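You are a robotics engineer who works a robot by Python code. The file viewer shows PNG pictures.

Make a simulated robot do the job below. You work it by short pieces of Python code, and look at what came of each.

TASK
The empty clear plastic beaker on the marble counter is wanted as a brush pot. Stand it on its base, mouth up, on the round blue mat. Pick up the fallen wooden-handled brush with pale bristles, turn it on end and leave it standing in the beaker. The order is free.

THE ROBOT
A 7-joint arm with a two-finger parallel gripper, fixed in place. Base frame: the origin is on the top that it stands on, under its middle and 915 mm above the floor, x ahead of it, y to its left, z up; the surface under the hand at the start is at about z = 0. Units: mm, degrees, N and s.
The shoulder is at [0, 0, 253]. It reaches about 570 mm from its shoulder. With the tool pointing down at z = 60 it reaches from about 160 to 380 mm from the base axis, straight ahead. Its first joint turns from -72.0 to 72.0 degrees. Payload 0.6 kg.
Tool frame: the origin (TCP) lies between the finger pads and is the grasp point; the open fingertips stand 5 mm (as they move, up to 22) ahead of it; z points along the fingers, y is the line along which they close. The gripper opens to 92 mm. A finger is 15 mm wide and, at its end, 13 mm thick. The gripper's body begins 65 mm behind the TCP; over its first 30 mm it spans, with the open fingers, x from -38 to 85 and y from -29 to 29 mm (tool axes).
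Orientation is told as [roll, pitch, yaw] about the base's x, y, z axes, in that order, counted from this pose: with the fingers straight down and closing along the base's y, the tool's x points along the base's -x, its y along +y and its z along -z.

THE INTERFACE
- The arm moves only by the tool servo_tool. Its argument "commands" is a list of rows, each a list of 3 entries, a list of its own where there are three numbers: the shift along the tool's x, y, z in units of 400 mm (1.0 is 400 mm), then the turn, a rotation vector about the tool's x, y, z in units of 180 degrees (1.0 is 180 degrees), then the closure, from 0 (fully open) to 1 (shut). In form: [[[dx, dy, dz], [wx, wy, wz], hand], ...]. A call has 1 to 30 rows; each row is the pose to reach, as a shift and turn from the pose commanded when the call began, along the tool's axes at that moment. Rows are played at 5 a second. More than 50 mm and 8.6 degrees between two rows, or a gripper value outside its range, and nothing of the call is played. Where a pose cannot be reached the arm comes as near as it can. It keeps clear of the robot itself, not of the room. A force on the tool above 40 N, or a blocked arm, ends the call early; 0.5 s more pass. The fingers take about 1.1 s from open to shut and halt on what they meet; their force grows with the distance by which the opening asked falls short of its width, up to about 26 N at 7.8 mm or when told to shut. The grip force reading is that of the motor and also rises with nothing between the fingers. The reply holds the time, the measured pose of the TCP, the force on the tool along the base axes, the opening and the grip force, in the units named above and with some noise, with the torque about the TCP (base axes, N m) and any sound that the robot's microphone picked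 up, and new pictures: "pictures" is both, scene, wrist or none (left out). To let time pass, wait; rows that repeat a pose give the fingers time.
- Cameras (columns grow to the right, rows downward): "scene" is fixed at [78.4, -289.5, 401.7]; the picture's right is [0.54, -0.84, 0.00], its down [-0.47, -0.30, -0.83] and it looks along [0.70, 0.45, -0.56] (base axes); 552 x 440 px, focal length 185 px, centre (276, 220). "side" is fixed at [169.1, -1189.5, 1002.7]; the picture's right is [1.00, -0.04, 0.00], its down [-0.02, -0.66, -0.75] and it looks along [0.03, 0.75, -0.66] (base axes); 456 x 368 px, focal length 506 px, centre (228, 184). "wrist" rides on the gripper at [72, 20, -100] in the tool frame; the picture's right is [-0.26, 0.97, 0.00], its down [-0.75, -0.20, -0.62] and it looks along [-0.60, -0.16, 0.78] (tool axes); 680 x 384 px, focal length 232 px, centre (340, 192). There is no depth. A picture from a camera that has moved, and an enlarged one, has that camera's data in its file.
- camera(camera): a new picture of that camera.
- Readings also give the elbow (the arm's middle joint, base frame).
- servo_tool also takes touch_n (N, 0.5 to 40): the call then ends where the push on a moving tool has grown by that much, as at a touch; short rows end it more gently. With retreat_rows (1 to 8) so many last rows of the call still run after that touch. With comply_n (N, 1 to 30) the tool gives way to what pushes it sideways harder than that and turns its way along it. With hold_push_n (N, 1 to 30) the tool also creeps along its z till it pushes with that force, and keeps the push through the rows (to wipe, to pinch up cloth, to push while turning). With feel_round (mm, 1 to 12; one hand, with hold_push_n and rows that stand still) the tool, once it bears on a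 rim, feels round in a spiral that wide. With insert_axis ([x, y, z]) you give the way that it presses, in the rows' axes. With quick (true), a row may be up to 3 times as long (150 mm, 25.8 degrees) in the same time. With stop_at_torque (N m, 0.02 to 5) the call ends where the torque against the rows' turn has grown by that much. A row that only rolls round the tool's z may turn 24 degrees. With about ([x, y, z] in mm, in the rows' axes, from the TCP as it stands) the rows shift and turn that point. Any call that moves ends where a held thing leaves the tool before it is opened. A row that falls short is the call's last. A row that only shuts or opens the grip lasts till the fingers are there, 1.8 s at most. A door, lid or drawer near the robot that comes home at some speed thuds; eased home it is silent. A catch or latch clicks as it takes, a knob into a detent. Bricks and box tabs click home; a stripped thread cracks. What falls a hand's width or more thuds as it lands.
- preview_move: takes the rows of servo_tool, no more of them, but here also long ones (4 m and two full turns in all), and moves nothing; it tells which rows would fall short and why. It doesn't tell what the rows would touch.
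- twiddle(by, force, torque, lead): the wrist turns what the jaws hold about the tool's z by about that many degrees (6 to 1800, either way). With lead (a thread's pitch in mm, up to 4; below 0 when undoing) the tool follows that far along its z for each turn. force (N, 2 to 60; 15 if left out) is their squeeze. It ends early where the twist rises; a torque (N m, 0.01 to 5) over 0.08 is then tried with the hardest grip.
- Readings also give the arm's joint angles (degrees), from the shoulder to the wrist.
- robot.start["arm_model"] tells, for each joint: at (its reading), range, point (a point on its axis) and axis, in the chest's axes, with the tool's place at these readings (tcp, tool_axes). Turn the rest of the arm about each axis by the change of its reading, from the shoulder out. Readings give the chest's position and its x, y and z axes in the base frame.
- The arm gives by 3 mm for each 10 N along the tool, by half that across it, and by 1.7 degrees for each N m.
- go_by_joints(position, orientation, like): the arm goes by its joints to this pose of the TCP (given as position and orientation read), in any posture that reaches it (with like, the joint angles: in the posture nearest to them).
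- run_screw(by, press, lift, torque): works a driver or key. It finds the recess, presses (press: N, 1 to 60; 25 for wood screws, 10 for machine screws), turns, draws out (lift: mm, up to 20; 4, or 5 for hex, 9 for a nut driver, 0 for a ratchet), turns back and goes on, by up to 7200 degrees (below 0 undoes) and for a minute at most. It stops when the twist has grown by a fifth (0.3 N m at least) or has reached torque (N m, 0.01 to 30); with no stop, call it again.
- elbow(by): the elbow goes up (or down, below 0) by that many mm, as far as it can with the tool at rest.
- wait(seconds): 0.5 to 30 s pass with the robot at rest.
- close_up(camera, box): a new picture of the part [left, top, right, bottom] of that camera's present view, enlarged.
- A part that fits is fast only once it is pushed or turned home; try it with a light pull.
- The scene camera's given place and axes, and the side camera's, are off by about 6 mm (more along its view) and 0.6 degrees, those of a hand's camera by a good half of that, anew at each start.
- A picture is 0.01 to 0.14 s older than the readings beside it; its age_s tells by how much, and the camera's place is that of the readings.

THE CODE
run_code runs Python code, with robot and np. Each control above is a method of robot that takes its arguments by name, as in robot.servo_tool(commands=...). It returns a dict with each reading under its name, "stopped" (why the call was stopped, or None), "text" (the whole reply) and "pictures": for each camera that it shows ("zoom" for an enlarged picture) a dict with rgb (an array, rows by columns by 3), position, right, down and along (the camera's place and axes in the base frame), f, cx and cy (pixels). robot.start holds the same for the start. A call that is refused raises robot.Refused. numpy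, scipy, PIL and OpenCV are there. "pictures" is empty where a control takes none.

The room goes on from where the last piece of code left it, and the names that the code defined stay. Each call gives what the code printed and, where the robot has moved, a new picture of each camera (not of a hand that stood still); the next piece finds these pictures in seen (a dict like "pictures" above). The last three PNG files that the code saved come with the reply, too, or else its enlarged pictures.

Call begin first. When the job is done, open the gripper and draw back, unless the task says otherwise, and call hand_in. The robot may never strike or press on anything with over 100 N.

Request:
begin()

```text
The code runs in /workdir/runs/start0.
time_s: 0.0
position: [143.3, -144.8, 321.0]
orientation: [-0.1, 0.0, 0.0]
ft_force: [-0.4, 0.7, 0.8]
ft_torque: [0.0, 0.02, 0.02]
opening: 92.1
grip_force: 0.1
joint angles: [44.4, -0.1, -0.9, 78.0, 0.0, 102.1, -45.3]
elbow: [14.9, -18.4, 442.5]
chest position: [-0.3, 0.3, 253.5]
chest axes: [[1.0, 0.0, 0.0], [0.0, 1.0, 0.0], [0.0, 0.0, 1.0]]
at 0 s; pictures: scene, wrist, side
```

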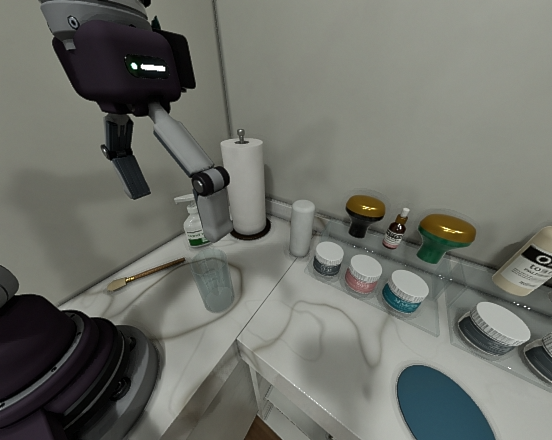

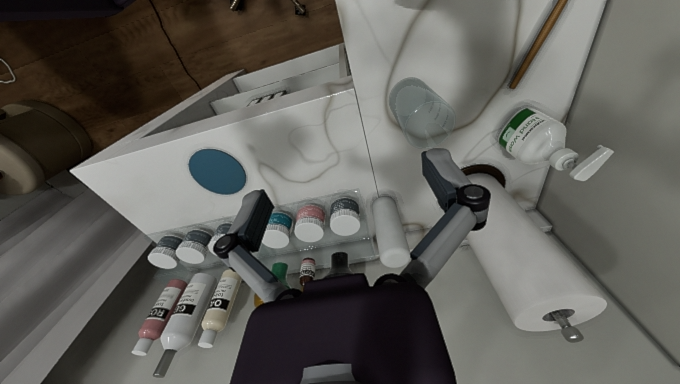

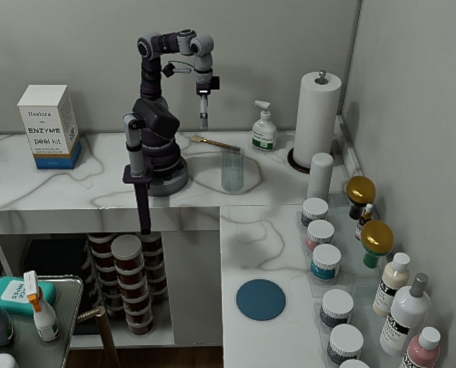

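```python
print(robot.start.keys())
print(robot.start['arm_model'])
for k,v in robot.start['pictures'].items():
    print(k,{a:b for a,b in v.items() if a!='rgb'})
r=robot.close_up(camera='scene',box=[90,220,270,330])
r=robot.close_up(camera='side',box=[170,110,290,210])
r=robot.close_up(camera='wrist',box=[370,0,600,170])
```

```text
dict_keys(['stopped', 'text', 'time_s', 'position', 'orientation', 'ft_force', 'ft_torque', 'opening', 'grip_force', 'joint angles', 'elbow', 'chest position', 'chest axes', 'pictures', 'arm_model'])
{'at': [44.42, -0.07, -0.87, 77.95, -0.01, 102.11, -45.29], 'range': [[-69.0, 69.0], [-84.0, 118.0], [-147.0, 147.0], [2.0, 147.0], [-84.0, 84.0], [-115.0, 115.0], [-172.0, 172.0]], 'point': [[0.0, 0.0, -103.0], [0.0, 0.0, 0.0], [0.0, 0.0, 57.0], [15.7, -15.9, 190.0], [110.7, -111.8, 242.1], [143.1, -144.6, 252.0], [143.1, -144.6, 194.0]], 'axis': [[0.0, 0.0, -1.0], [0.6999, 0.7142, 0.0], [-0.0008, 0.0008, 1.0], [0.7107, 0.7035, 0.0], [0.1476, -0.1492, -0.9777], [0.7106, 0.7036, 0.0], [0.0, 0.0, -1.0]], 'slides': [False, False, False, False, False, False, False], 'tcp': [143.1, -144.6, 68.0], 'tool_axes': [[-1.0, -0.0001, 0.0], [-0.0001, 1.0, 0.0], [0.0, 0.0, -1.0]]}
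scene {'position': array([  78.4, -289.5,  401.7]), 'right': array([ 0.5416, -0.8407,  0.    ]), 'down': array([-0.4727, -0.3045, -0.8269]), 'along': array([ 0.6952,  0.4478, -0.5623]), 'f': 185.0, 'cx': 276.0, 'cy': 220.0, 'age_s': 0.027}
wrist {'position': array([  70.3, -124.4,  422. ]), 'right': array([ 2.610e-01,  9.654e-01, -8.000e-04]), 'down': array([ 0.7546, -0.2035,  0.6238]), 'along': array([ 0.602 , -0.1634, -0.7816]), 'f': 231.5, 'cx': 340.0, 'cy': 192.0, 'age_s': 0.029}
side {'position': array([  169.1, -1189.5,  1002.7]), 'right': array([ 0.9994, -0.0352,  0.    ]), 'down': array([-0.0231, -0.6556, -0.7547]), 'along': array([ 0.0265,  0.7543, -0.656 ]), 'f': 505.5, 'cx': 228.0, 'cy': 184.0, 'age_s': 0.043}
at 0 s; pictures: 002_zoom.png, 003_zoom.png, 004_zoom.png
```

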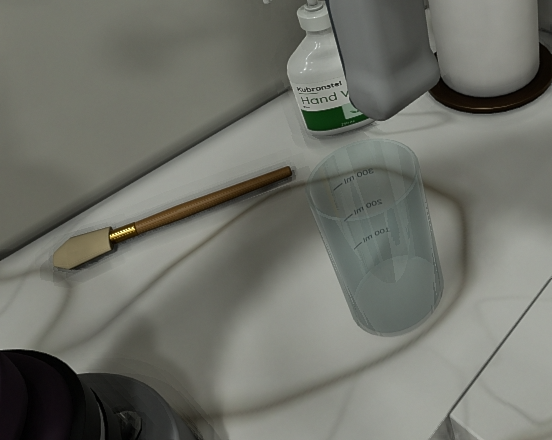

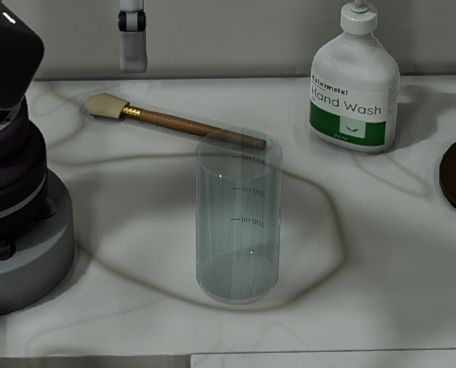

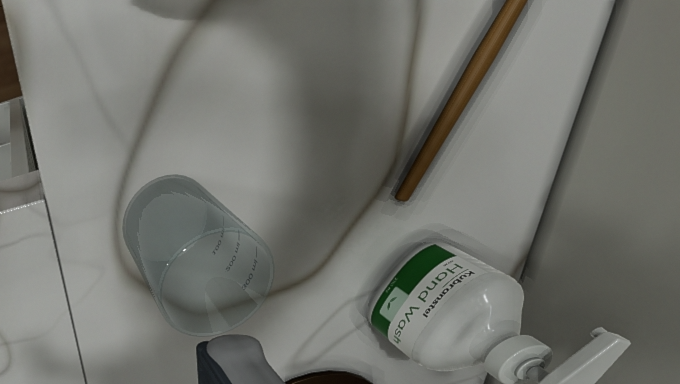

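```python
from PIL import Image
from scipy.spatial.transform import Rotation as Rot
def ray(p,u,v):
    d=np.array(p['along'])+np.array(p['right'])*(u-p['cx'])/p['f']+np.array(p['down'])*(v-p['cy'])/p['f']
    return np.array(p['position']),d/np.linalg.norm(d)
def onz(p,u,v,z=0):
    o,d=ray(p,u,v); return o+d*(z-o[2])/d[2]
def proj(p,X):
    q=np.array(X)-p['position']; w=q@p['along']
    return np.array([p['cx']+p['f']*(q@p['right'])/w,p['cy']+p['f']*(q@p['down'])/w])
def tri(rs):
    A=np.zeros((3,3));b=np.zeros(3)
    for o,d in rs:
        M=np.eye(3)-np.outer(d,d);A+=M;b+=M@o
    X=np.linalg.solve(A,b)
    return X,[np.linalg.norm(np.cross(X-o,d)) for o,d in rs]
P=robot.start['pictures']
print('mat',onz(P['side'],261,299),onz(P['wrist'],217,171), tri([ray(P['side'],261,299),ray(P['wrist'],217,171)]))
print('mat edges',[onz(P['side'],*q).round() for q in [(236,299),(286,299),(261,278),(261,320)]])
z1=robot.close_up(camera='scene',box=[175,240,255,320])['pictures']['zoom']
z2=robot.close_up(camera='side',box=[200,135,270,200])['pictures']['zoom']
z3=robot.close_up(camera='wrist',box=[370,70,480,155])['pictures']['zoom']
for z in (z1,z2,z3): print(z['rgb'].shape,{a:b for a,b in z.items() if a!='rgb'})
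```

```text
mat [ 273.87449732 -459.17745765    0.        ] [ 269.20737737 -455.78638293    0.        ] (array([ 272.42375935, -457.91998342,   -2.76367728]), [np.float64(1.8025072073681414), np.float64(1.8025072073682193)])
mat edges [array([ 214., -457.,    0.]), array([ 334., -461.,    0.]), array([ 279., -396.,    0.]), array([ 269., -518.,    0.])]
(440, 552, 3) {'position': array([  78.4, -289.5,  401.7]), 'right': array([ 0.5416, -0.8407,  0.    ]), 'down': array([-0.4727, -0.3045, -0.8269]), 'along': array([ 0.6952,  0.4478, -0.5623]), 'f': 1017.4, 'cx': 611.5, 'cy': -110.0, 'age_s': 0.027}
(368, 456, 3) {'position': array([  169.1, -1189.5,  1002.7]), 'right': array([ 0.9994, -0.0352,  0.    ]), 'down': array([-0.0231, -0.6556, -0.7547]), 'along': array([ 0.0265,  0.7543, -0.656 ]), 'f': 2862.1, 'cx': 188.4, 'cy': 277.4, 'age_s': 0.043}
(384, 680, 3) {'position': array([  70.3, -124.4,  422. ]), 'right': array([ 2.610e-01,  9.654e-01, -8.000e-04]), 'down': array([ 0.7546, -0.2035,  0.6238]), 'along': array([ 0.602 , -0.1634, -0.7816]), 'f': 1045.8, 'cx': -44.0, 'cy': 551.2, 'age_s': 0.029}
at 0 s; pictures: 005_zoom.png, 006_zoom.png, 007_zoom.png
```

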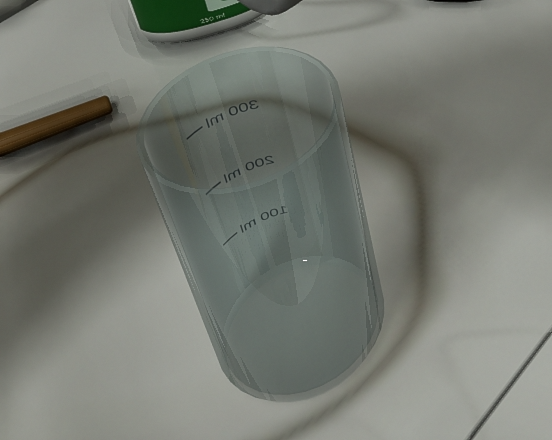

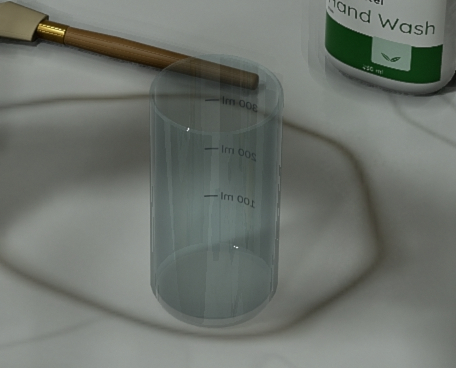

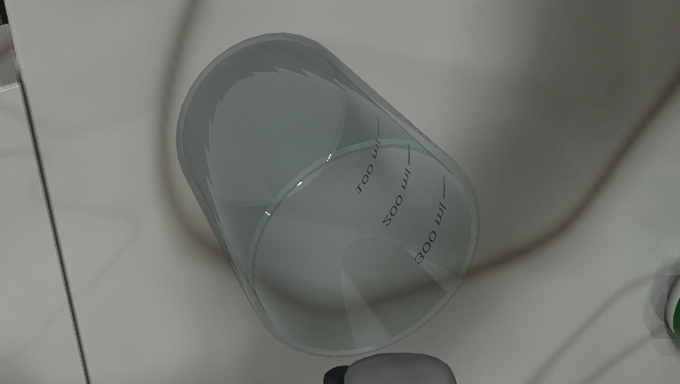

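```python
print('rim',tri([ray(z1,240,120),ray(z2,216,95),ray(z3,365,247)]))
print('base',tri([ray(z1,302,328),ray(z2,214,286),ray(z3,262,120)]))
from scipy.optimize import least_squares
def fitcirc(obs,x0):
    def f(x):
        out=[]
        for p,pts in obs:
            for u,v in pts:
                X=onz(p,u,v,x[2]); out.append(np.hypot(X[0]-x[0],X[1]-x[1])-x[3])
        return out
    s=least_squares(f,x0); return s.x.round(1),np.round(s.fun,1)
print(fitcirc([(z1,[(140,130),(270,47),(339,95),(215,195),(180,75),(300,168)]),(z2,[(149,95),(283,95),(216,53),(216,136)]),(z3,[(249,270),(400,139),(480,220),(335,356),(300,180),(430,322)])],[200,-30,110,32]))
for nm,a in dict(tip=[(P['scene'],107.5,288.5),(P['side'],191.5,137.5)],end=[(P['scene'],185,260.5),(P['side'],240,149),(P['wrist'],511,88)]).items():
    print(nm,tri([ray(*q) for q in a]),[onz(*q,z=6).round() for q in a])
b1=robot.close_up(camera='scene',box=[100,240,200,310])['pictures']['zoom']
b2=robot.close_up(camera='side',box=[180,115,256,175])['pictures']['zoom']
b3=robot.close_up(camera='scene',box=[370,300,552,440])['pictures']['zoom']
```

```text
rim (array([222.15863332, -38.38092441, 124.10264709]), [np.float64(2.2385731043417048), np.float64(1.4709979898342833), np.float64(2.17618385858388)])
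base (array([221.94014104, -39.89977013,  -2.76418956]), [np.float64(2.1569235046105524), np.float64(1.3592798113248783), np.float64(2.001085052185911)])
(array([222.4, -39.8, 127.3,  34.2]), array([ 2. ,  3.8, -0.8, -0.9,  4.5, -0.7, -1.3,  0.7, -2.6,  2.9,  0.6,
        0. , -2.9, -2.1, -0.3, -2.9]))
tip (array([ 91.45124002, 289.74565571, -57.26284893]), [np.float64(1.8973282019000768), np.float64(1.8973282019001696)]) [array([ 91., 212.,   6.]), array([ 95., 199.,   6.])]
end (array([252.02054896, 130.56820649,   4.92203287]), [np.float64(2.9357674109052843), np.float64(2.717706379235155), np.float64(3.4694019361107573)]) [array([252., 134.,   6.]), array([255., 129.,   6.]), array([249., 127.,   6.])]
at 0 s; pictures: 008_zoom.png, 009_zoom.png, 010_zoom.png
```

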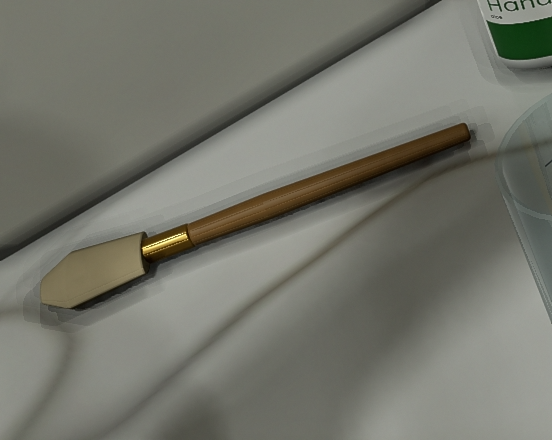

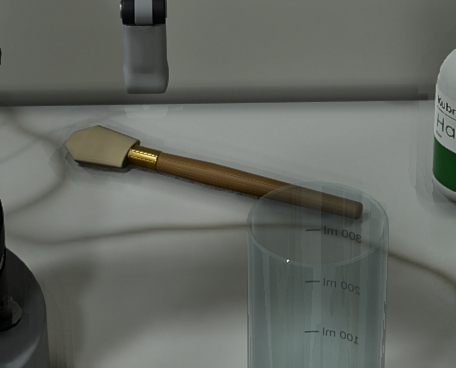

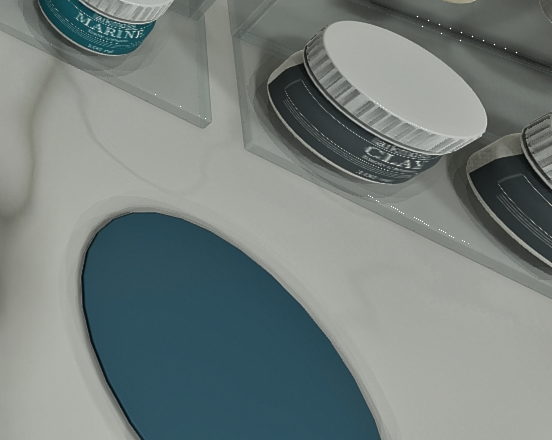

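```python
r=robot.close_up(camera='side',box=[90,20,290,240])
r=robot.close_up(camera='side',box=[160,30,240,135])
r=robot.close_up(camera='side',box=[210,170,430,360])
AM=robot.start['arm_model']
Q0=np.array(AM['at']);RNG=np.array(AM['range']);PT=np.array(AM['point'])+[0,0,253];AX=np.array(AM['axis']);AX=AX/np.linalg.norm(AX,axis=1)[:,None]
T0=np.array(AM['tcp'])+[0,0,253];R0=np.array(AM['tool_axes']).T
def fk(q,full=False):
    R=np.eye(3);t=np.zeros(3);pts=[]
    for i in range(7):
        pts.append(R@PT[i]+t)
        Ri=Rot.from_rotvec(AX[i]*np.radians(q[i]-Q0[i])).as_matrix()
        t=R@(PT[i]-Ri@PT[i])+t;R=R@Ri
    if full: return R@T0+t,R@R0,pts
    return R@T0+t,R@R0
RB=np.diag([-1.,1,-1])
def o2R(o): return Rot.from_euler('xyz',o,degrees=True).as_matrix()@RB
def R2o(R): return Rot.from_matrix(R@RB.T).as_euler('xyz',degrees=True)
print(fk(np.zeros(7),True))
```

```text
(array([ 1.33592034e-02, -3.11089041e-02,  8.17045890e+02]), array([[ 9.99999990e-01, -1.16705444e-05,  1.74562296e-04],
       [ 1.16738725e-05,  1.00000000e+00, -1.90640026e-05],
       [-1.74562074e-04,  1.90660402e-05,  9.99999985e-01]]), [array([  0.,   0., 150.]), array([  0.,   0., 253.]), array([ 6.96386198e-02, -7.53165170e-07,  3.09999957e+02]), array([ 2.25771217e+01, -2.60419058e-02,  4.42972558e+02]), array([-1.94634415e-02,  2.79376924e-02,  5.85890756e+02]), array([-1.87602590e-02, -2.76011277e-02,  6.33045893e+02]), array([-8.63564588e-03, -2.87068398e-02,  6.91045892e+02])])
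at 0 s; pictures: 011_zoom.png, 012_zoom.png, 013_zoom.png
```

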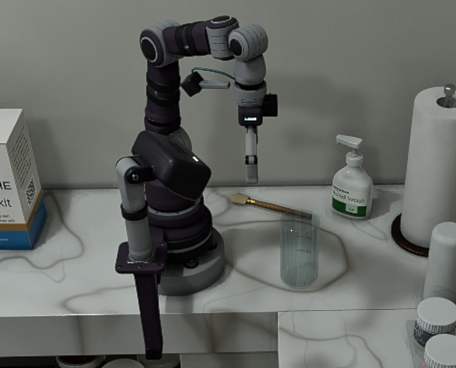

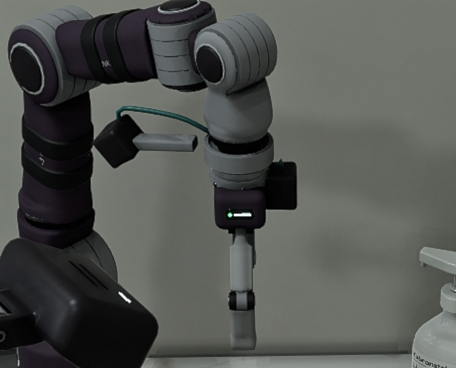

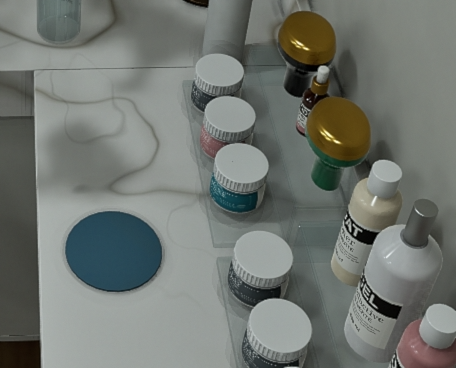

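```python
def toolR(psi,th,roll=0):
    # psi: azimuth of approach, th: pitch below horizontal; roll 0 = camera below/inside
    ps,t=np.radians(psi),np.radians(th)
    z=np.array([np.cos(ps)*np.cos(t),np.sin(ps)*np.cos(t),-np.sin(t)])
    y=np.array([-np.sin(ps),np.cos(ps),0]);x=np.cross(y,z)
    return np.c_[x,y,z]@Rot.from_euler('z',roll,degrees=True).as_matrix()
def ik(p,R,q0=None,n=8,marg=3,w=0.002):
    best=[]
    rng=np.random.default_rng(0)
    for k in range(n):
        s=np.array(q0,float) if (q0 is not None and k==0) else RNG[:,0]+(RNG[:,1]-RNG[:,0])*(0.2+0.6*rng.random(7))
        s=np.clip(s,RNG[:,0]+marg+.1,RNG[:,1]-marg-.1)
        ref=s if q0 is not None and n==1 else RNG.mean(1)
        def f(q):
            t,Rq=fk(q)
            return np.r_[t-p,Rot.from_matrix(Rq@R.T).as_rotvec()*200,w*(q-ref)/(RNG[:,1]-RNG[:,0])*200]
        r=least_squares(f,s,bounds=(RNG[:,0]+marg,RNG[:,1]-marg),max_nfev=60)
        e=np.linalg.norm(r.fun[:6]); best.append((round(e,0),r.cost,r.x))
    best.sort(key=lambda a:a[:2]); return best[0][0],best[0][2]
np.set_printoptions(suppress=True,precision=1,linewidth=160)
import time;t0=time.time()
for th in (20,25,30,35):
    e,q=ik(np.array([272,-458,100.]),toolR(-59,th),n=2);print('mat',th,e,q)
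for th in (25,30):
  for psi in (-100,-80,-60,-40,20,40,60,80):
    e,q=ik(np.array([222,-39,100.]),toolR(psi,th),n=3);pts=fk(q,True)[2];print(th,psi,e,q,pts[3],pts[5])
print(time.time()-t0)
print([onz(P['side'],131,120,z) for z in (350,400,450)], [onz(P['side'],137,180,z) for z in (150,200,250)])
```

```text
mat 20 0.0 [ 50.6  84.9 -25.7  42.   -3.6 -15.9  25. ]
mat 25 0.0 [ 52.5  83.8 -23.8  38.3  -6.6  -7.   22.3]
mat 30 0.0 [ 56.3  84.3 -14.8  30.6  -6.3   4.7  14. ]
mat 35 2.0 [59.5 90.4  0.6 13.6 -0.1 20.8 -0.7]
25 -100 0.0 [-45.5  68.8 -15.9  87.4  64.4  59.4  85.2] [134.  127.7 301.4] [251.  125.2 177.8]
25 -80 0.0 [-43.7  58.7   0.2 110.6  67.   34.9  94.5] [125.9 120.3 332.3] [193.  125.2 177.8]
25 -60 0.0 [-45.8  54.9   6.3 132.5  66.9  14.8 105.5] [115.6 122.4 343.9] [138.6 105.4 177.8]
25 -40 16.0 [-41.4  63.4  16.1 144.   81.   -2.7 115.6] [130.6 123.3 318.8] [106.8  82.2 167.1]
25 20 16.0 [  61.3   63.4  -16.1  144.   -81.    -2.8 -115.6] [  80.6 -160.5  318.8] [  72.4 -113.6  167. ]
25 40 0.0 [  58.4   56.1  -15.3  132.2  -74.8   13.6 -104.7] [  84.  -147.7  340.9] [  94.3 -146.2  177.8]
25 60 0.0 [ 56.9  59.6  -9.5 109.5 -75.8  31.9 -92.2] [  92.5 -148.7  330. ] [ 138.6 -183.4  177.8]
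25 80 0.0 [ 62.4  69.   10.7  85.6 -71.5  56.9 -81.4] [  89.5 -162.3  300.5] [ 193.  -203.2  177.8]
30 -100 0.0 [-40.7  62.7  -9.7  91.5  64.4  55.   86.8] [138.2 113.8 320.5] [249.7 117.9 192. ]
30 -80 0.0 [-40.3  53.5   2.  114.   63.9  33.1  94.4] [126.1 108.1 348. ] [194.3 117.9 192. ]
30 -60 0.0 [-41.8  49.2   7.8 135.   64.   12.9 102.2] [116.2 107.8 360.2] [142.3  99.  192. ]
30 -40 20.0 [-31.9  57.3  22.7 144.   81.   -4.3 106.3] [140.8  97.7 338.1] [117.7  81.2 181.8]
30 20 21.0 [  51.8   57.3  -22.6  144.   -81.    -4.3 -106.2] [  98.9 -139.9  338.2] [  83.  -116.4  181.7]
30 40 0.0 [  54.    50.6  -17.4  134.7  -71.6   11.9 -101.6] [  88.8 -133.7  357.1] [  99.9 -141.4  192. ]
30 60 0.0 [ 53.1  54.5 -12.  113.  -72.6  30.4 -92.3] [  96.8 -136.7  345.4] [ 142.3 -177.   192. ]
30 80 0.0 [ 58.1  62.8   5.6  90.4 -69.4  53.2 -84.5] [  96.5 -151.1  319.8] [ 194.3 -195.9  192. ]
7.542102575302124
[array([ -20. , -206.5,  350. ]), array([  -5.5, -281.8,  400. ]), array([   9. , -357.1,  450. ])] [array([ -31.9, -184.9,  150. ]), array([ -20.1, -243.8,  200. ]), array([  -8.3, -302.7,  250. ])]
at 0 s; pictures: none, as the robot has not moved
```

```python
S=dict(p=np.array(robot.start['position'],float),R=o2R(robot.start['orientation']),hand=0.,last=robot.start)
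def show(r):
    print('t',r['time_s'],'pos',r['position'],'ori',r['orientation'],'F',r['ft_force'],'T',r['ft_torque'],'open',r['opening'],'grip',r['grip_force'],'\n q',r['joint angles'],'elbow',r['elbow'],'stopped',r['stopped'])
    for l in r['text'].split('\n'):
        if not l.startswith(('time_s','position','orientation','ft_','opening','grip_force','joint angles','elbow','chest')): print('  |',l)
def sync(r):
    S['p']=np.array(r['position'],float);S['R']=o2R(r['orientation']);S['last']=r
def rows_for(poses,hands):
    out=[]
    for (p,R),h in zip(poses,hands):
        d=S['R'].T@(p-S['p']);w=Rot.from_matrix(S['R'].T@R).as_rotvec()/np.pi
        out.append([(d/400).tolist(),w.tolist(),float(h)])
    return out
def interp(p0,R0_,p1,R1,step,ang,ease=True):
    w=Rot.from_matrix(R0_.T@R1).as_rotvec()
    n=max(np.linalg.norm(p1-p0)/step,np.degrees(np.linalg.norm(w))/ang)
    n=max(1,int(np.ceil(n*(1.3 if ease else 1))))
    s=np.arange(1,n+1)/n
    if ease: s=0.5*s+0.5*(0.5-0.5*np.cos(np.pi*s))
    return [(p0+(p1-p0)*k,R0_@Rot.from_rotvec(w*k).as_matrix()) for k in s]
def play(poses,hand=None,quiet=False,**kw):
    if hand is None: hand=S['hand']
    S['hand']=hand
    for i in range(0,len(poses),30):
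        ch=poses[i:i+30]
        r=robot.servo_tool(commands=rows_for(ch,[hand]*len(ch)),**kw)
        pm,Rm=np.array(r['position']),o2R(r['orientation'])
        ep=np.linalg.norm(pm-ch[-1][0]);er=np.degrees(Rot.from_matrix(Rm.T@ch[-1][1]).magnitude())
        if r['stopped'] or ep>4 or er>2:
            sync(r);print('OFF',round(ep,1),round(er,1));show(r);return r
        S['p'],S['R'],S['last']=ch[-1][0].copy(),ch[-1][1].copy(),r
    if not quiet: show(r)
    return r
def path(way,step=25,ang=6,ease=True):
    p,R=S['p'],S['R'];out=[]
    for p1,R1 in way:
        p1=p if p1 is None else np.array(p1,float);R1=R if R1 is None else R1
        out+=interp(p,R,p1,R1,step,ang,ease);p,R=p1,R1
    return out
def move(p=None,R=None,step=25,ang=6,hand=None,ease=True,**kw):
    return play(path([(p,R)],step,ang,ease),hand,**kw)
def preview(way):
    ps=path(way,40,8,False)
    if len(ps)>30: ps=[ps[int(i)] for i in np.linspace(0,len(ps)-1,30)]
    r=robot.preview_move(commands=rows_for(ps,[S['hand']]*len(ps)));print(r['text'])
def grip(h,n=3,**kw): return play([(S['p'],S['R'])]*n,h,**kw)
way=[((200,-60,300),toolR(-10,90)),((200,60,260),toolR(-10,90))]
preview(way)
r=play(path(way))
```

```text
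every row is in reach
t 3.5 pos [201.0, 60.1, 260.9] ori [0.0, 0.0, -10.0] F [0.2, 0.7, -0.1] T [-0.03, 0.01, -0.03] open 92.1 grip 0.0 
 q [24.3, 13.7, 67.7, 85.9, 84.8, 77.1, -32.0] elbow [53.7, -3.8, 433.9] stopped None
  | joints allow a turn about the tool's z of: [200.0, -180.0]
at 3 s; pictures: scene, wrist, side
```

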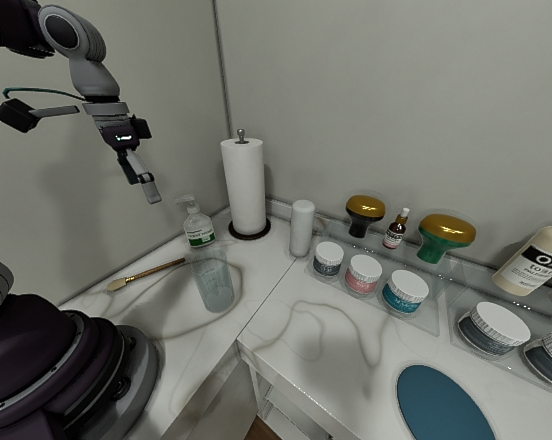

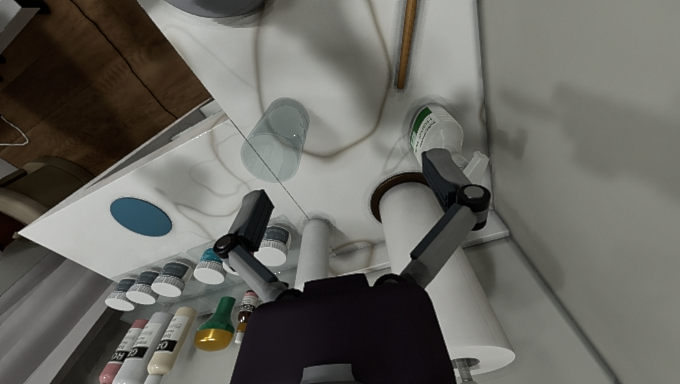

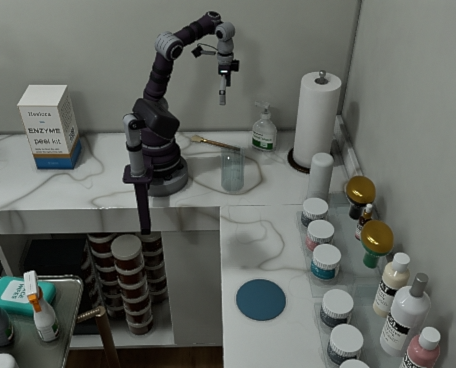

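```python
W1=seen['wrist']
BK=np.array([222,-39.,0])
Rg=toolR(-72,25)
hd=np.array([np.cos(np.radians(-72)),np.sin(np.radians(-72)),0])
for back,z in ((0,95),(60,125),(60,170),(40,200),(0,140)):
    p=BK-hd*back+[0,0,z];e,q=ik(p,Rg,q0=[-44,57,2,119,67,26,98],n=1);print(p,e,q,fk(q,True)[2][3],fk(q,True)[2][5])
pre=BK-hd*50+[0,0,185]
e,qpre=ik(pre,Rg,q0=[-44,57,2,119,67,26,98],n=1);print(qpre)
qn=np.array(S['last']['joint angles'])
for s in np.linspace(0,1,9):
    t,R,pts=fk(qn+(qpre-qn)*s,True);print(t,'cam',t+R@[85,20,-105],'wrist',pts[5],'elb',pts[3])
print('wall',onz(W1,484,100),onz(W1,478,20),'soap',onz(W1,435,130), 'towel',onz(W1,402,200))
```

```text
[222. -39.  95.] 0.0 [-44.   57.9   3.5 118.9  66.6  26.4  99.3] [123.4 121.1 334.9] [170.5 119.6 172.8]
[203.5  18.1 125. ] 0.0 [-54.1  53.5   8.7 110.8  77.7  41.9  90.7] [ 94.7 136.4 348.1] [151.9 176.7 202.8]
[203.5  18.1 170. ] 0.0 [-58.5  42.9   3.1 112.8  81.   46.5  80.2] [ 75.2 124.9 376.9] [151.9 176.7 247.8]
[209.6  -1.  200. ] 0.0 [-58.9  34.4  -2.6 116.6  81.   45.2  73.2] [ 65.9 107.3 397. ] [158.1 157.6 277.8]
[222. -39. 140.] 0.0 [-45.   45.1   2.8 123.7  69.5  30.5  91.4] [105.7 107.2 371.1] [170.5 119.6 217.8]
[-58.4  38.5   0.7 115.   81.   45.9  77. ]
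[199.9  60.1 260.3] cam [119.4  94.6 365.1] wrist [199.5  60.6 444.3] elb [ 57.2  -3.  435.5]
[198.4  54.6 238.2] cam [130.2 113.2 341. ] wrist [207.5  74.3 420.9] elb [ 68.7   2.8 431.5]
[195.9  48.6 217.4] cam [139.7 130.1 311.5] wrist [211.6  90.4 395.9] elb [ 79.1  12.5 426.8]
[193.3  41.5 199.5] cam [147.1 143.2 278.1] wrist [211.1 107.6 370.3] elb [ 87.2  25.6 421.3]
[191.4  33.5 185.5] cam [152.8 151.1 243.2] wrist [206.1 124.4 344.8] elb [ 92.3  41.5 415.4]
[191.4  25.  176.5] cam [158.1 153.1 210.2] wrist [197.1 139.4 320.4] elb [ 93.6  59.5 408.9]
[193.8  17.1 173.2] cam [164.6 150.2 182.1] wrist [184.8 151.8 298.1] elb [ 90.6  78.6 402. ]
[199.1  11.1 176. ] cam [173.6 144.5 162.1] wrist [170.4 161.1 278.7] elb [ 83.1  97.8 394.9]
[206.5   8.6 185. ] cam [185.1 139.4 152.3] wrist [155.  167.2 262.8] elb [ 71.  116.  387.6]
wall [324.  241.2   0. ] [216.6 241.3   0. ] soap [341.2 164.9   0. ] towel [466.6  74.4   0. ]
at 3 s; pictures: none, as the robot has not moved
```

```python
PSI=-66
Rg=toolR(PSI,25)
hd=np.array([np.cos(np.radians(PSI)),np.sin(np.radians(PSI)),0])
pre=BK-hd*35+[0,0,195]
e,qpre=ik(pre,Rg,q0=[-50,40,5,120,72,35,85],n=1,marg=6);print(e,qpre,fk(qpre,True)[2][5])
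def gbj(p,R,like):
    r=robot.go_by_joints(position=[float(a) for a in p],orientation=R2o(R).tolist(),like=[float(a) for a in like]);show(r)
    if not r['stopped'] and np.linalg.norm(np.array(r['position'])-p)<4: S['p'],S['R'],S['last']=np.array(p,float),R.copy(),r
    else: sync(r)
    return r
r=gbj(pre,Rg,qpre)
```

```text
0.0 [-56.4  30.3   3.6 126.5  78.   39.8  79.8] [139.9 145.3 272.8]
t 6.1 pos [208.0, -7.5, 195.1] ori [-0.5, -65.0, -65.6] F [-0.2, -0.4, 0.0] T [0.0, 0.02, 0.02] open 92.1 grip 0.1 
 q [-54.6, 30.5, 5.8, 126.3, 79.3, 39.8, 79.4] elbow [67.0, 95.6, 402.6] stopped None
at 6 s; pictures: scene, wrist, side
```

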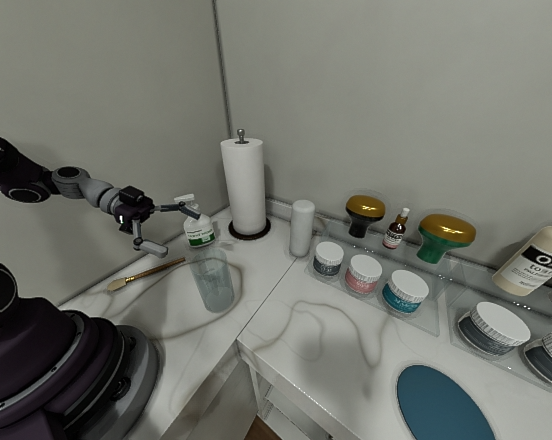

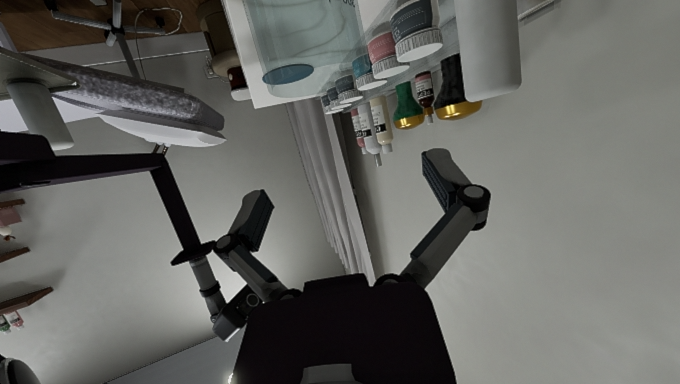

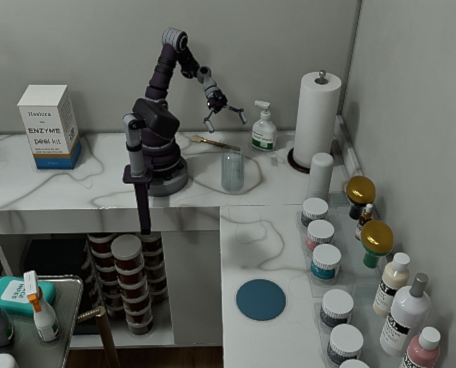

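```python
from PIL import ImageDraw
def circ(c,r,z,n=60):
    a=np.linspace(0,2*np.pi,n);return np.c_[c[0]+r*np.cos(a),c[1]+r*np.sin(a),np.full(n,z)]
def overlay(p,curves,name,sc=2,rot=False):
    im=Image.fromarray(p['rgb']).resize((p['rgb'].shape[1]*sc,p['rgb'].shape[0]*sc),Image.LANCZOS);d=ImageDraw.Draw(im)
    for c in curves:
        for X in c:
            if (X-p['position'])@p['along']>5:
                u,v=proj(p,X)*sc;d.ellipse([u-1,v-1,u+1,v+1],fill=(255,0,0))
    if rot: im=im.rotate(180)
    im.save(name)
r=move(BK-hd*45+[0,0,150],step=15,pictures='both')
W2=r['pictures']['wrist']
overlay(W2,[circ(BK,34,126),circ(BK,32,0),circ((272,-458),60,2)],'ov.png')
```

```text
t 7.3 pos [203.1, 2.6, 151.6] ori [-0.6, -65.0, -65.6] F [1.4, 0.3, 0.5] T [0.01, -0.02, 0.02] open 92.1 grip 0.1 
 q [-56.4, 42.2, 5.9, 124.8, 72.5, 38.1, 92.4] elbow [75.4, 121.2, 376.9] stopped None
  | joints allow a turn about the tool's z of: [80.0, -260.0]
at 7 s; pictures: scene, wrist, side, ov.png
```

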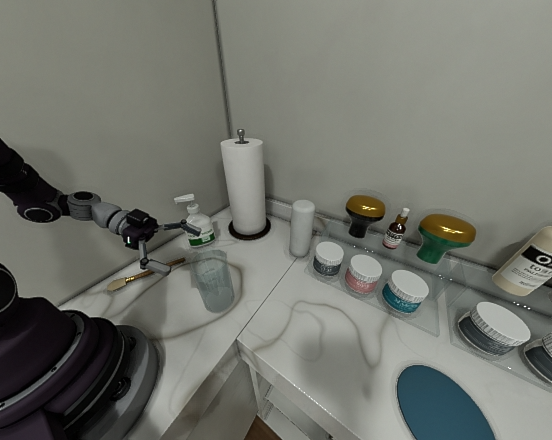

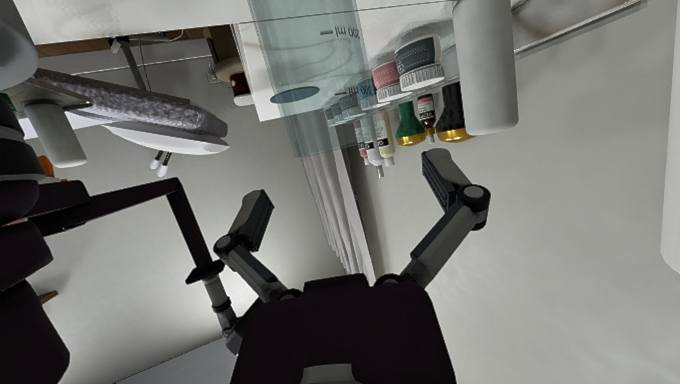

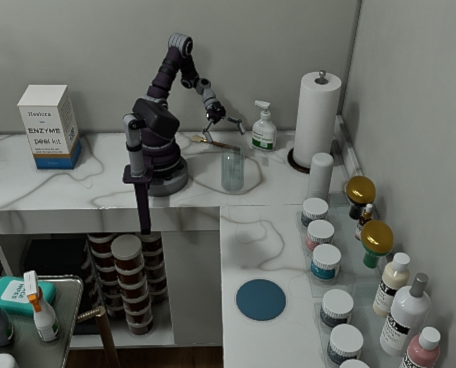

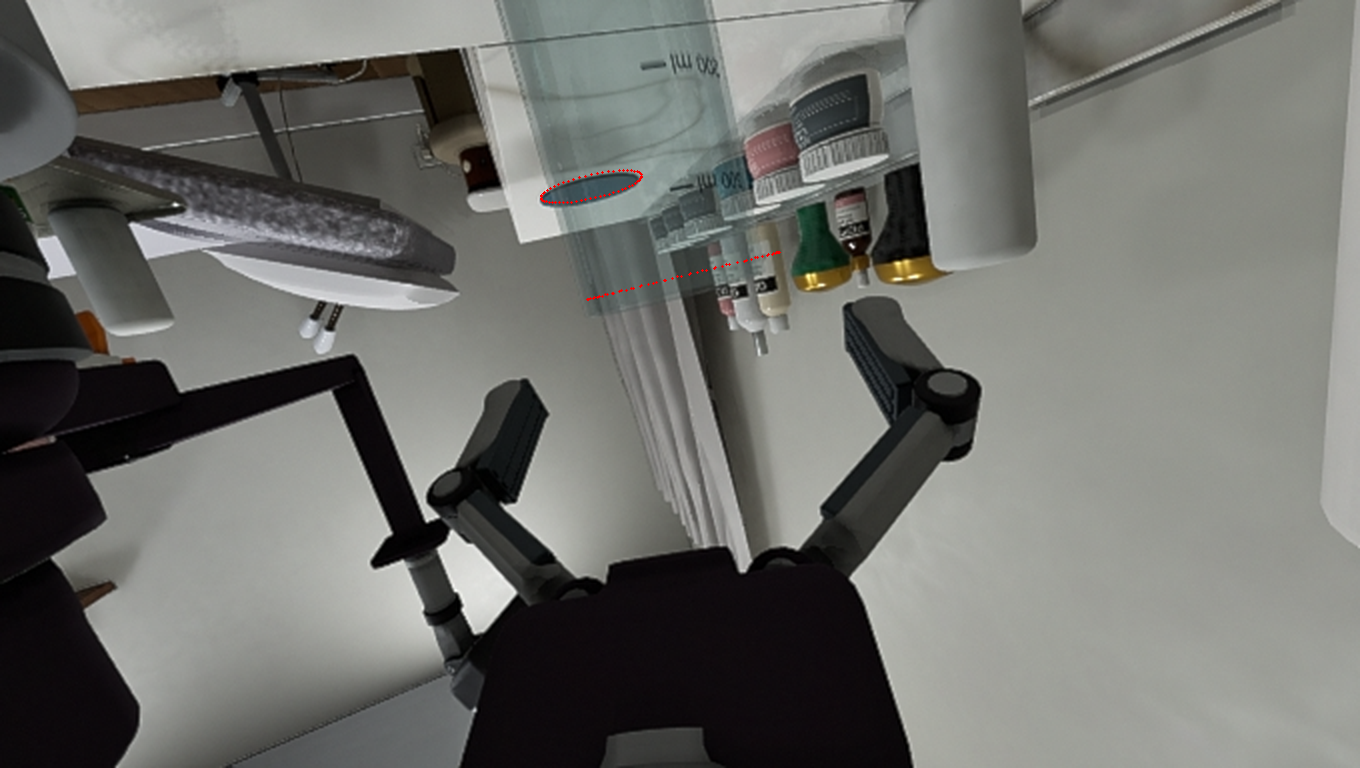

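```python
preview([(BK-hd*40+[0,0,97],None),(BK+[0,0,97],None)])
r=move(BK-hd*40+[0,0,97],step=12)
r=move(BK+[0,0,97],step=8,touch_n=4,pictures='both')
W3=r['pictures']['wrist']
overlay(W3,[circ(BK,33,130),circ(BK,33,97)],'ov.png')
z=robot.close_up(camera='side',box=[185,120,285,200])
Image.fromarray(z['pictures']['zoom']['rgb']).save('s.png')
z=robot.close_up(camera='scene',box=[140,220,260,320])
Image.fromarray(z['pictures']['zoom']['rgb']).save('s2.png')
```

```text
every row is in reach
t 9.0 pos [205.4, -3.0, 96.7] ori [-0.6, -65.0, -65.6] F [-0.3, -0.3, 0.2] T [-0.01, 0.04, 0.01] open 92.1 grip 0.0 
 q [-53.9, 56.9, 6.5, 120.8, 67.5, 31.2, 102.8] elbow [98.3, 138.5, 338.4] stopped None
  | joints allow a turn about the tool's z of: [70.0, -270.0]
t 11.2 pos [222.1, -38.9, 97.0] ori [-0.7, -64.8, -65.4] F [0.0, 0.3, -0.4] T [0.03, 0.01, -0.02] open 92.1 grip 0.1 
 q [-46.9, 55.9, 2.3, 125.8, 64.1, 21.3, 102.2] elbow [114.5, 124.4, 340.0] stopped None
  | joints allow a turn about the tool's z of: [70.0, -280.0]
at 11 s; pictures: scene, wrist, side, ov.png, s.png, s2.png
```

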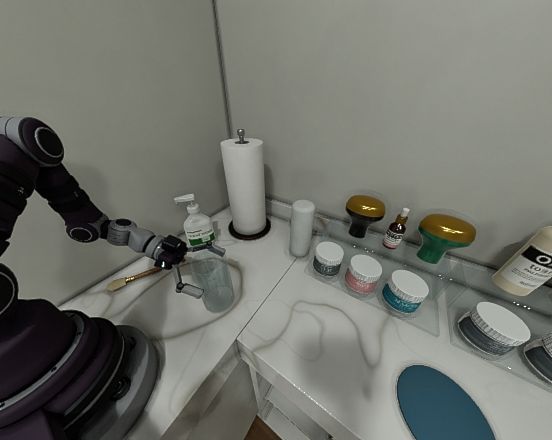

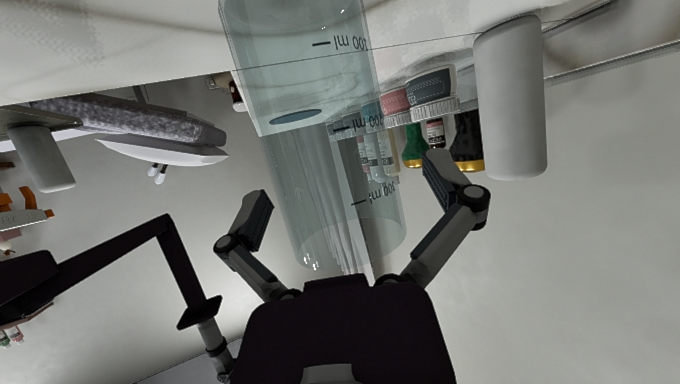

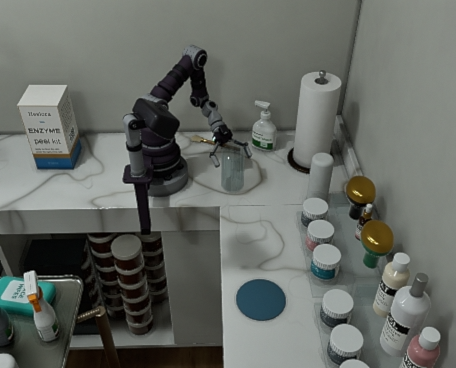

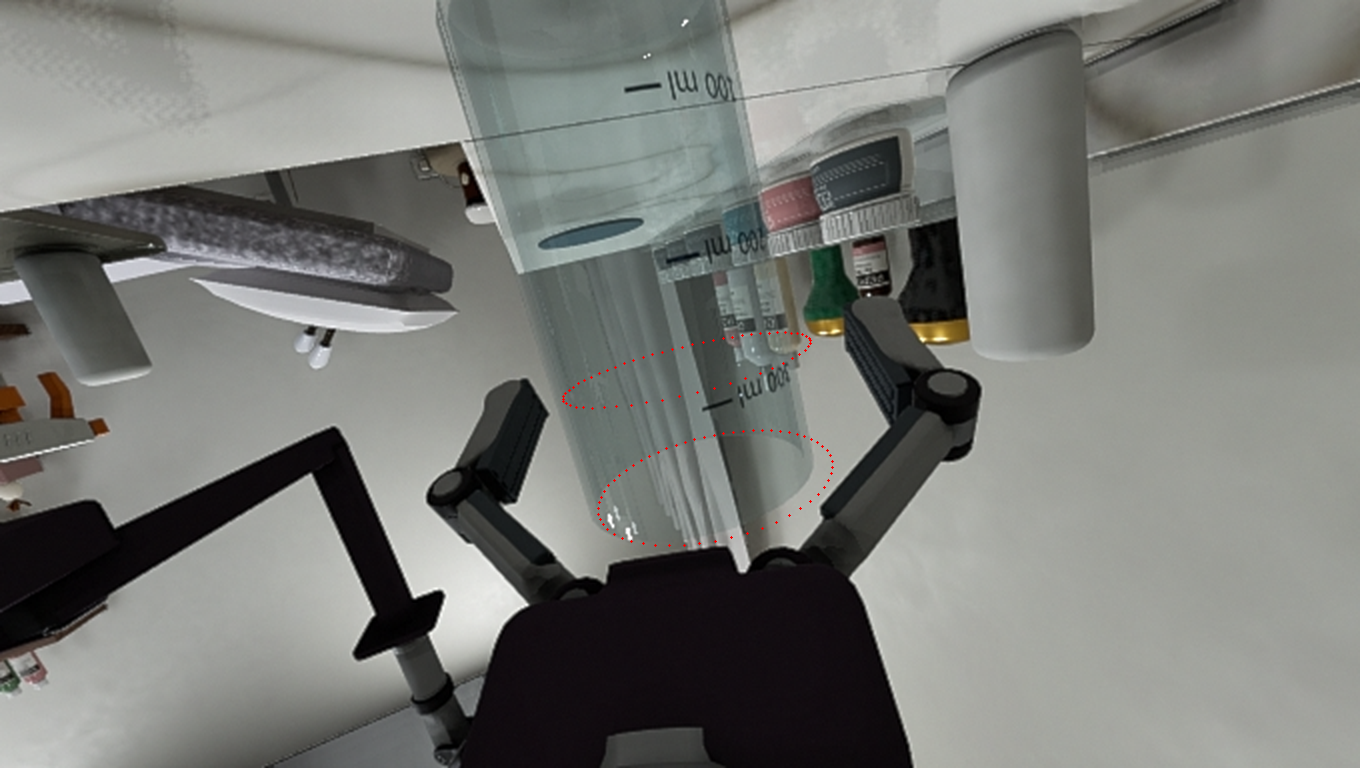

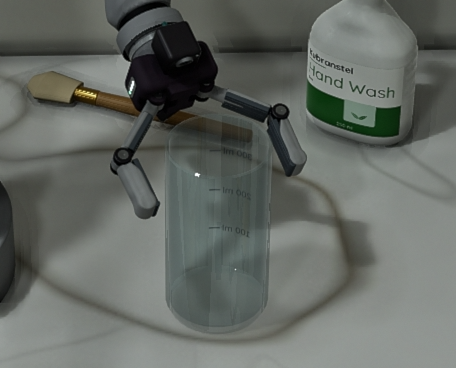

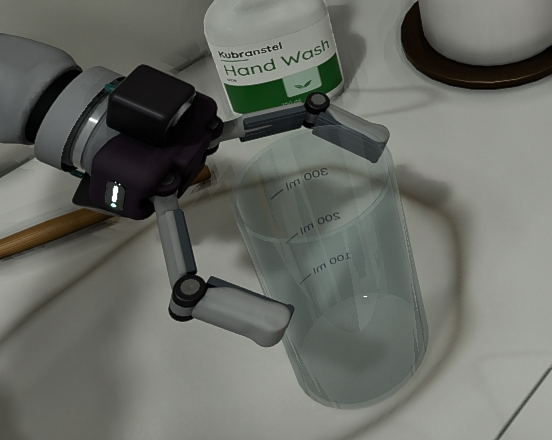

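```python
r=move(S['p']-S['R'][:,1]*4+hd*2,step=4)
r=grip(0.22,3)
r=grip(0.30,3)
r=grip(0.36,3,pictures='both')
```

```text
t 11.9 pos [219.3, -41.7, 97.6] ori [-0.7, -64.9, -65.4] F [-0.4, -0.1, 0.3] T [-0.01, -0.01, -0.02] open 92.1 grip 0.0 
 q [-46.6, 55.7, 2.5, 127.3, 63.9, 20.5, 103.4] elbow [117.5, 124.9, 340.2] stopped None
  | joints allow a turn about the tool's z of: [70.0, -280.0]
t 13.0 pos [219.3, -41.7, 97.6] ori [0.5, -64.9, -66.5] F [-0.2, 0.6, -0.2] T [-0.02, -0.02, -0.02] open 72.0 grip 0.0 
 q [-46.6, 55.6, 2.6, 127.6, 63.8, 20.3, 104.0] elbow [117.4, 126.2, 341.1] stopped None
  | mean force: [-0.18, -0.05, -0.21]
  | joints allow a turn about the tool's z of: [70.0, -280.0]
t 14.2 pos [219.4, -41.7, 97.7] ori [0.5, -64.9, -66.5] F [-0.6, -0.2, 0.7] T [0.05, -0.02, 0.02] open 65.2 grip 3.3 
 q [-46.6, 55.6, 2.6, 127.6, 63.8, 20.3, 104.0] elbow [117.4, 126.2, 341.1] stopped None
  | mean force: [0.2, 0.03, 0.33]
  | joints allow a turn about the tool's z of: [70.0, -280.0]
t 15.5 pos [217.7, -43.2, 97.3] ori [0.6, -64.9, -66.5] F [0.2, 0.4, 3.8] T [-0.02, 0.05, 0.01] open 65.2 grip 15.3 
 q [-46.6, 55.6, 2.7, 127.9, 63.8, 20.2, 104.3] elbow [117.4, 126.2, 341.1] stopped None
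  | mean force: [0.46, 0.22, 1.19]
  | joints allow a turn about the tool's z of: [70.0, -280.0]
at 16 s; pictures: scene, wrist, side
```

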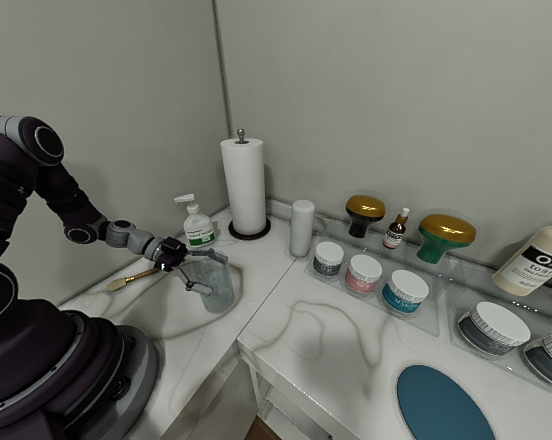

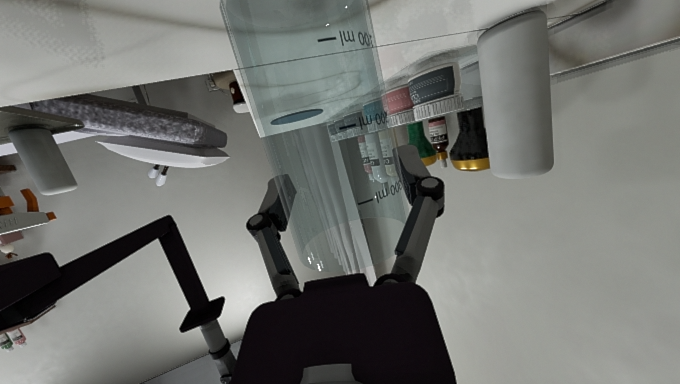

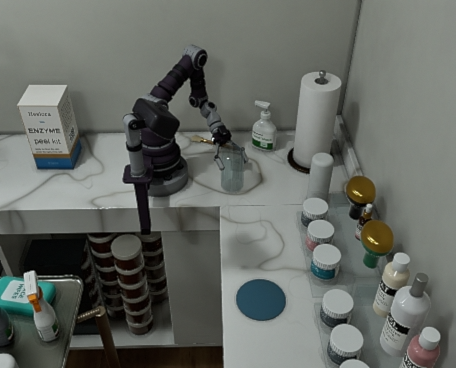

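```python
PG=S['p'].copy()
r=move(PG+[0,0,45],step=10,pictures='both')
MAT=np.array([272,-458.,0])
way=[((268,-140,142),toolR(-64,25)),((275,-300,140),toolR(-60,25)),((272,-456,130),toolR(-59,25))]
preview(way)
q=np.array(r['joint angles'])
for p,R in path(way,50,8,False):
    e,q=ik(p,R,q0=q,n=1);pts=fk(q,True)[2];print(p,e,q,pts[3],pts[5])
z=robot.close_up(camera='side',box=[185,110,285,200])
```

```text
t 17.2 pos [218.4, -41.4, 141.8] ori [0.4, -64.8, -66.6] F [-0.6, 0.1, -0.5] T [-0.06, 0.01, -0.01] open 65.2 grip 15.8 
 q [-47.6, 41.7, 2.0, 132.5, 66.2, 25.0, 95.8] elbow [96.1, 109.2, 381.9] stopped None
  | joints allow a turn about the tool's z of: [70.0, -270.0]
every row is in reach
[235.4 -75.  142. ] 0.0 [-43.   41.7  -5.8 134.3  61.3  14.7  92.3] [106.2  95.9 380. ] [165.8  76.6 219.8]
[ 251.7 -107.5  142. ] 0.0 [-37.9  42.6 -13.9 133.5  55.8   4.7  87. ] [117.5  84.5 378.1] [180.4  43.2 219.8]
[ 268. -140.  142.] 0.0 [-32.1  44.3 -21.4 130.2  49.3  -3.8  80.2] [129.5  71.6 374.2] [194.9   9.9 219.8]
[ 269.8 -180.   141.5] 0.0 [-25.1  45.8 -28.8 129.9  41.3 -14.6  74.3] [140.4  53.9 371.3] [194.  -31.4 219.3]
[ 271.5 -220.   141. ] 0.0 [-16.4  47.7 -34.7 126.7  31.7 -23.3  65.6] [150.3  30.9 367.2] [193.2 -72.8 218.8]
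[ 273.2 -260.   140.5] 0.0 [ -6.9  50.1 -39.4 120.7  20.3 -28.6  55.5] [157.6   4.6 361.4] [ 192.4 -114.1  218.3]
[ 275. -300.  140.] 0.0 [  2.4  53.9 -43.6 112.2   8.  -30.3  46.7] [162.4 -22.4 351.6] [ 191.6 -155.6  217.8]
[ 274.2 -339.   137.5] 0.0 [ 11.   59.4 -46.9 101.7  -1.5 -29.1  42.3] [165.  -49.  336.5] [ 190.2 -194.9  215.3]
[ 273.5 -378.   135. ] 0.0 [ 19.8  65.8 -49.7  88.4  -8.8 -26.   41.4] [162.8 -76.8 317.7] [ 188.9 -234.3  212.8]
[ 272.8 -417.   132.5] 0.0 [ 29.5  73.  -52.2  71.1 -13.9 -20.8  43.4] [ 153.  -106.8  295.2] [ 187.5 -273.7  210.3]
[ 272. -456.  130.] 0.0 [ 42.5  82.2 -54.4  44.7 -17.  -11.3  48.6] [ 127.6 -142.   265.7] [ 186.1 -313.1  207.8]
at 17 s; pictures: scene, wrist, side, 034_zoom.png
```

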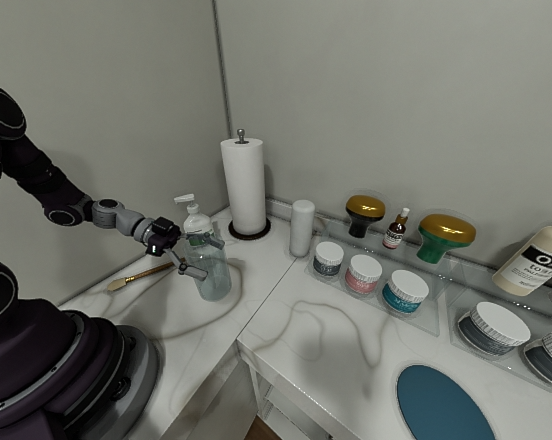

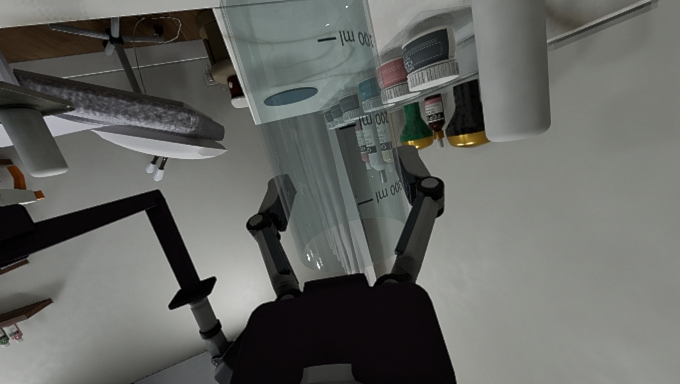

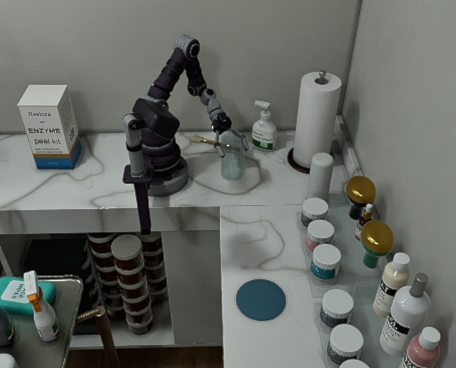

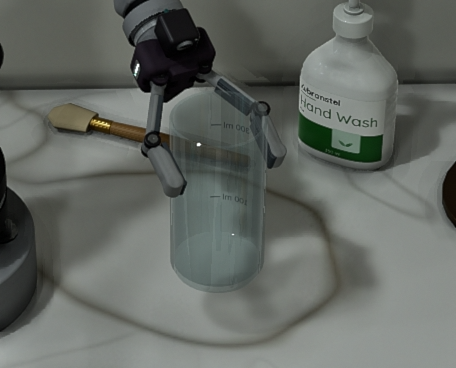

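```python
r=play(path(way[:2],step=18,ang=4),pictures='both')
W4=r['pictures']['wrist']
overlay(W4,[circ(MAT,60,2)],'ov.png')
```

```text
t 21.6 pos [275.0, -301.4, 139.8] ori [0.3, -65.0, -60.3] F [-0.1, -0.1, -0.5] T [0.04, 0.0, -0.01] open 65.2 grip 16.1 
 q [13.1, 48.0, -28.2, 111.8, 16.3, -31.3, 39.7] elbow [145.8, -48.8, 364.7] stopped None
  | joints allow a turn about the tool's z of: [150.0, -260.0]
at 22 s; pictures: scene, wrist, side, ov.png
```

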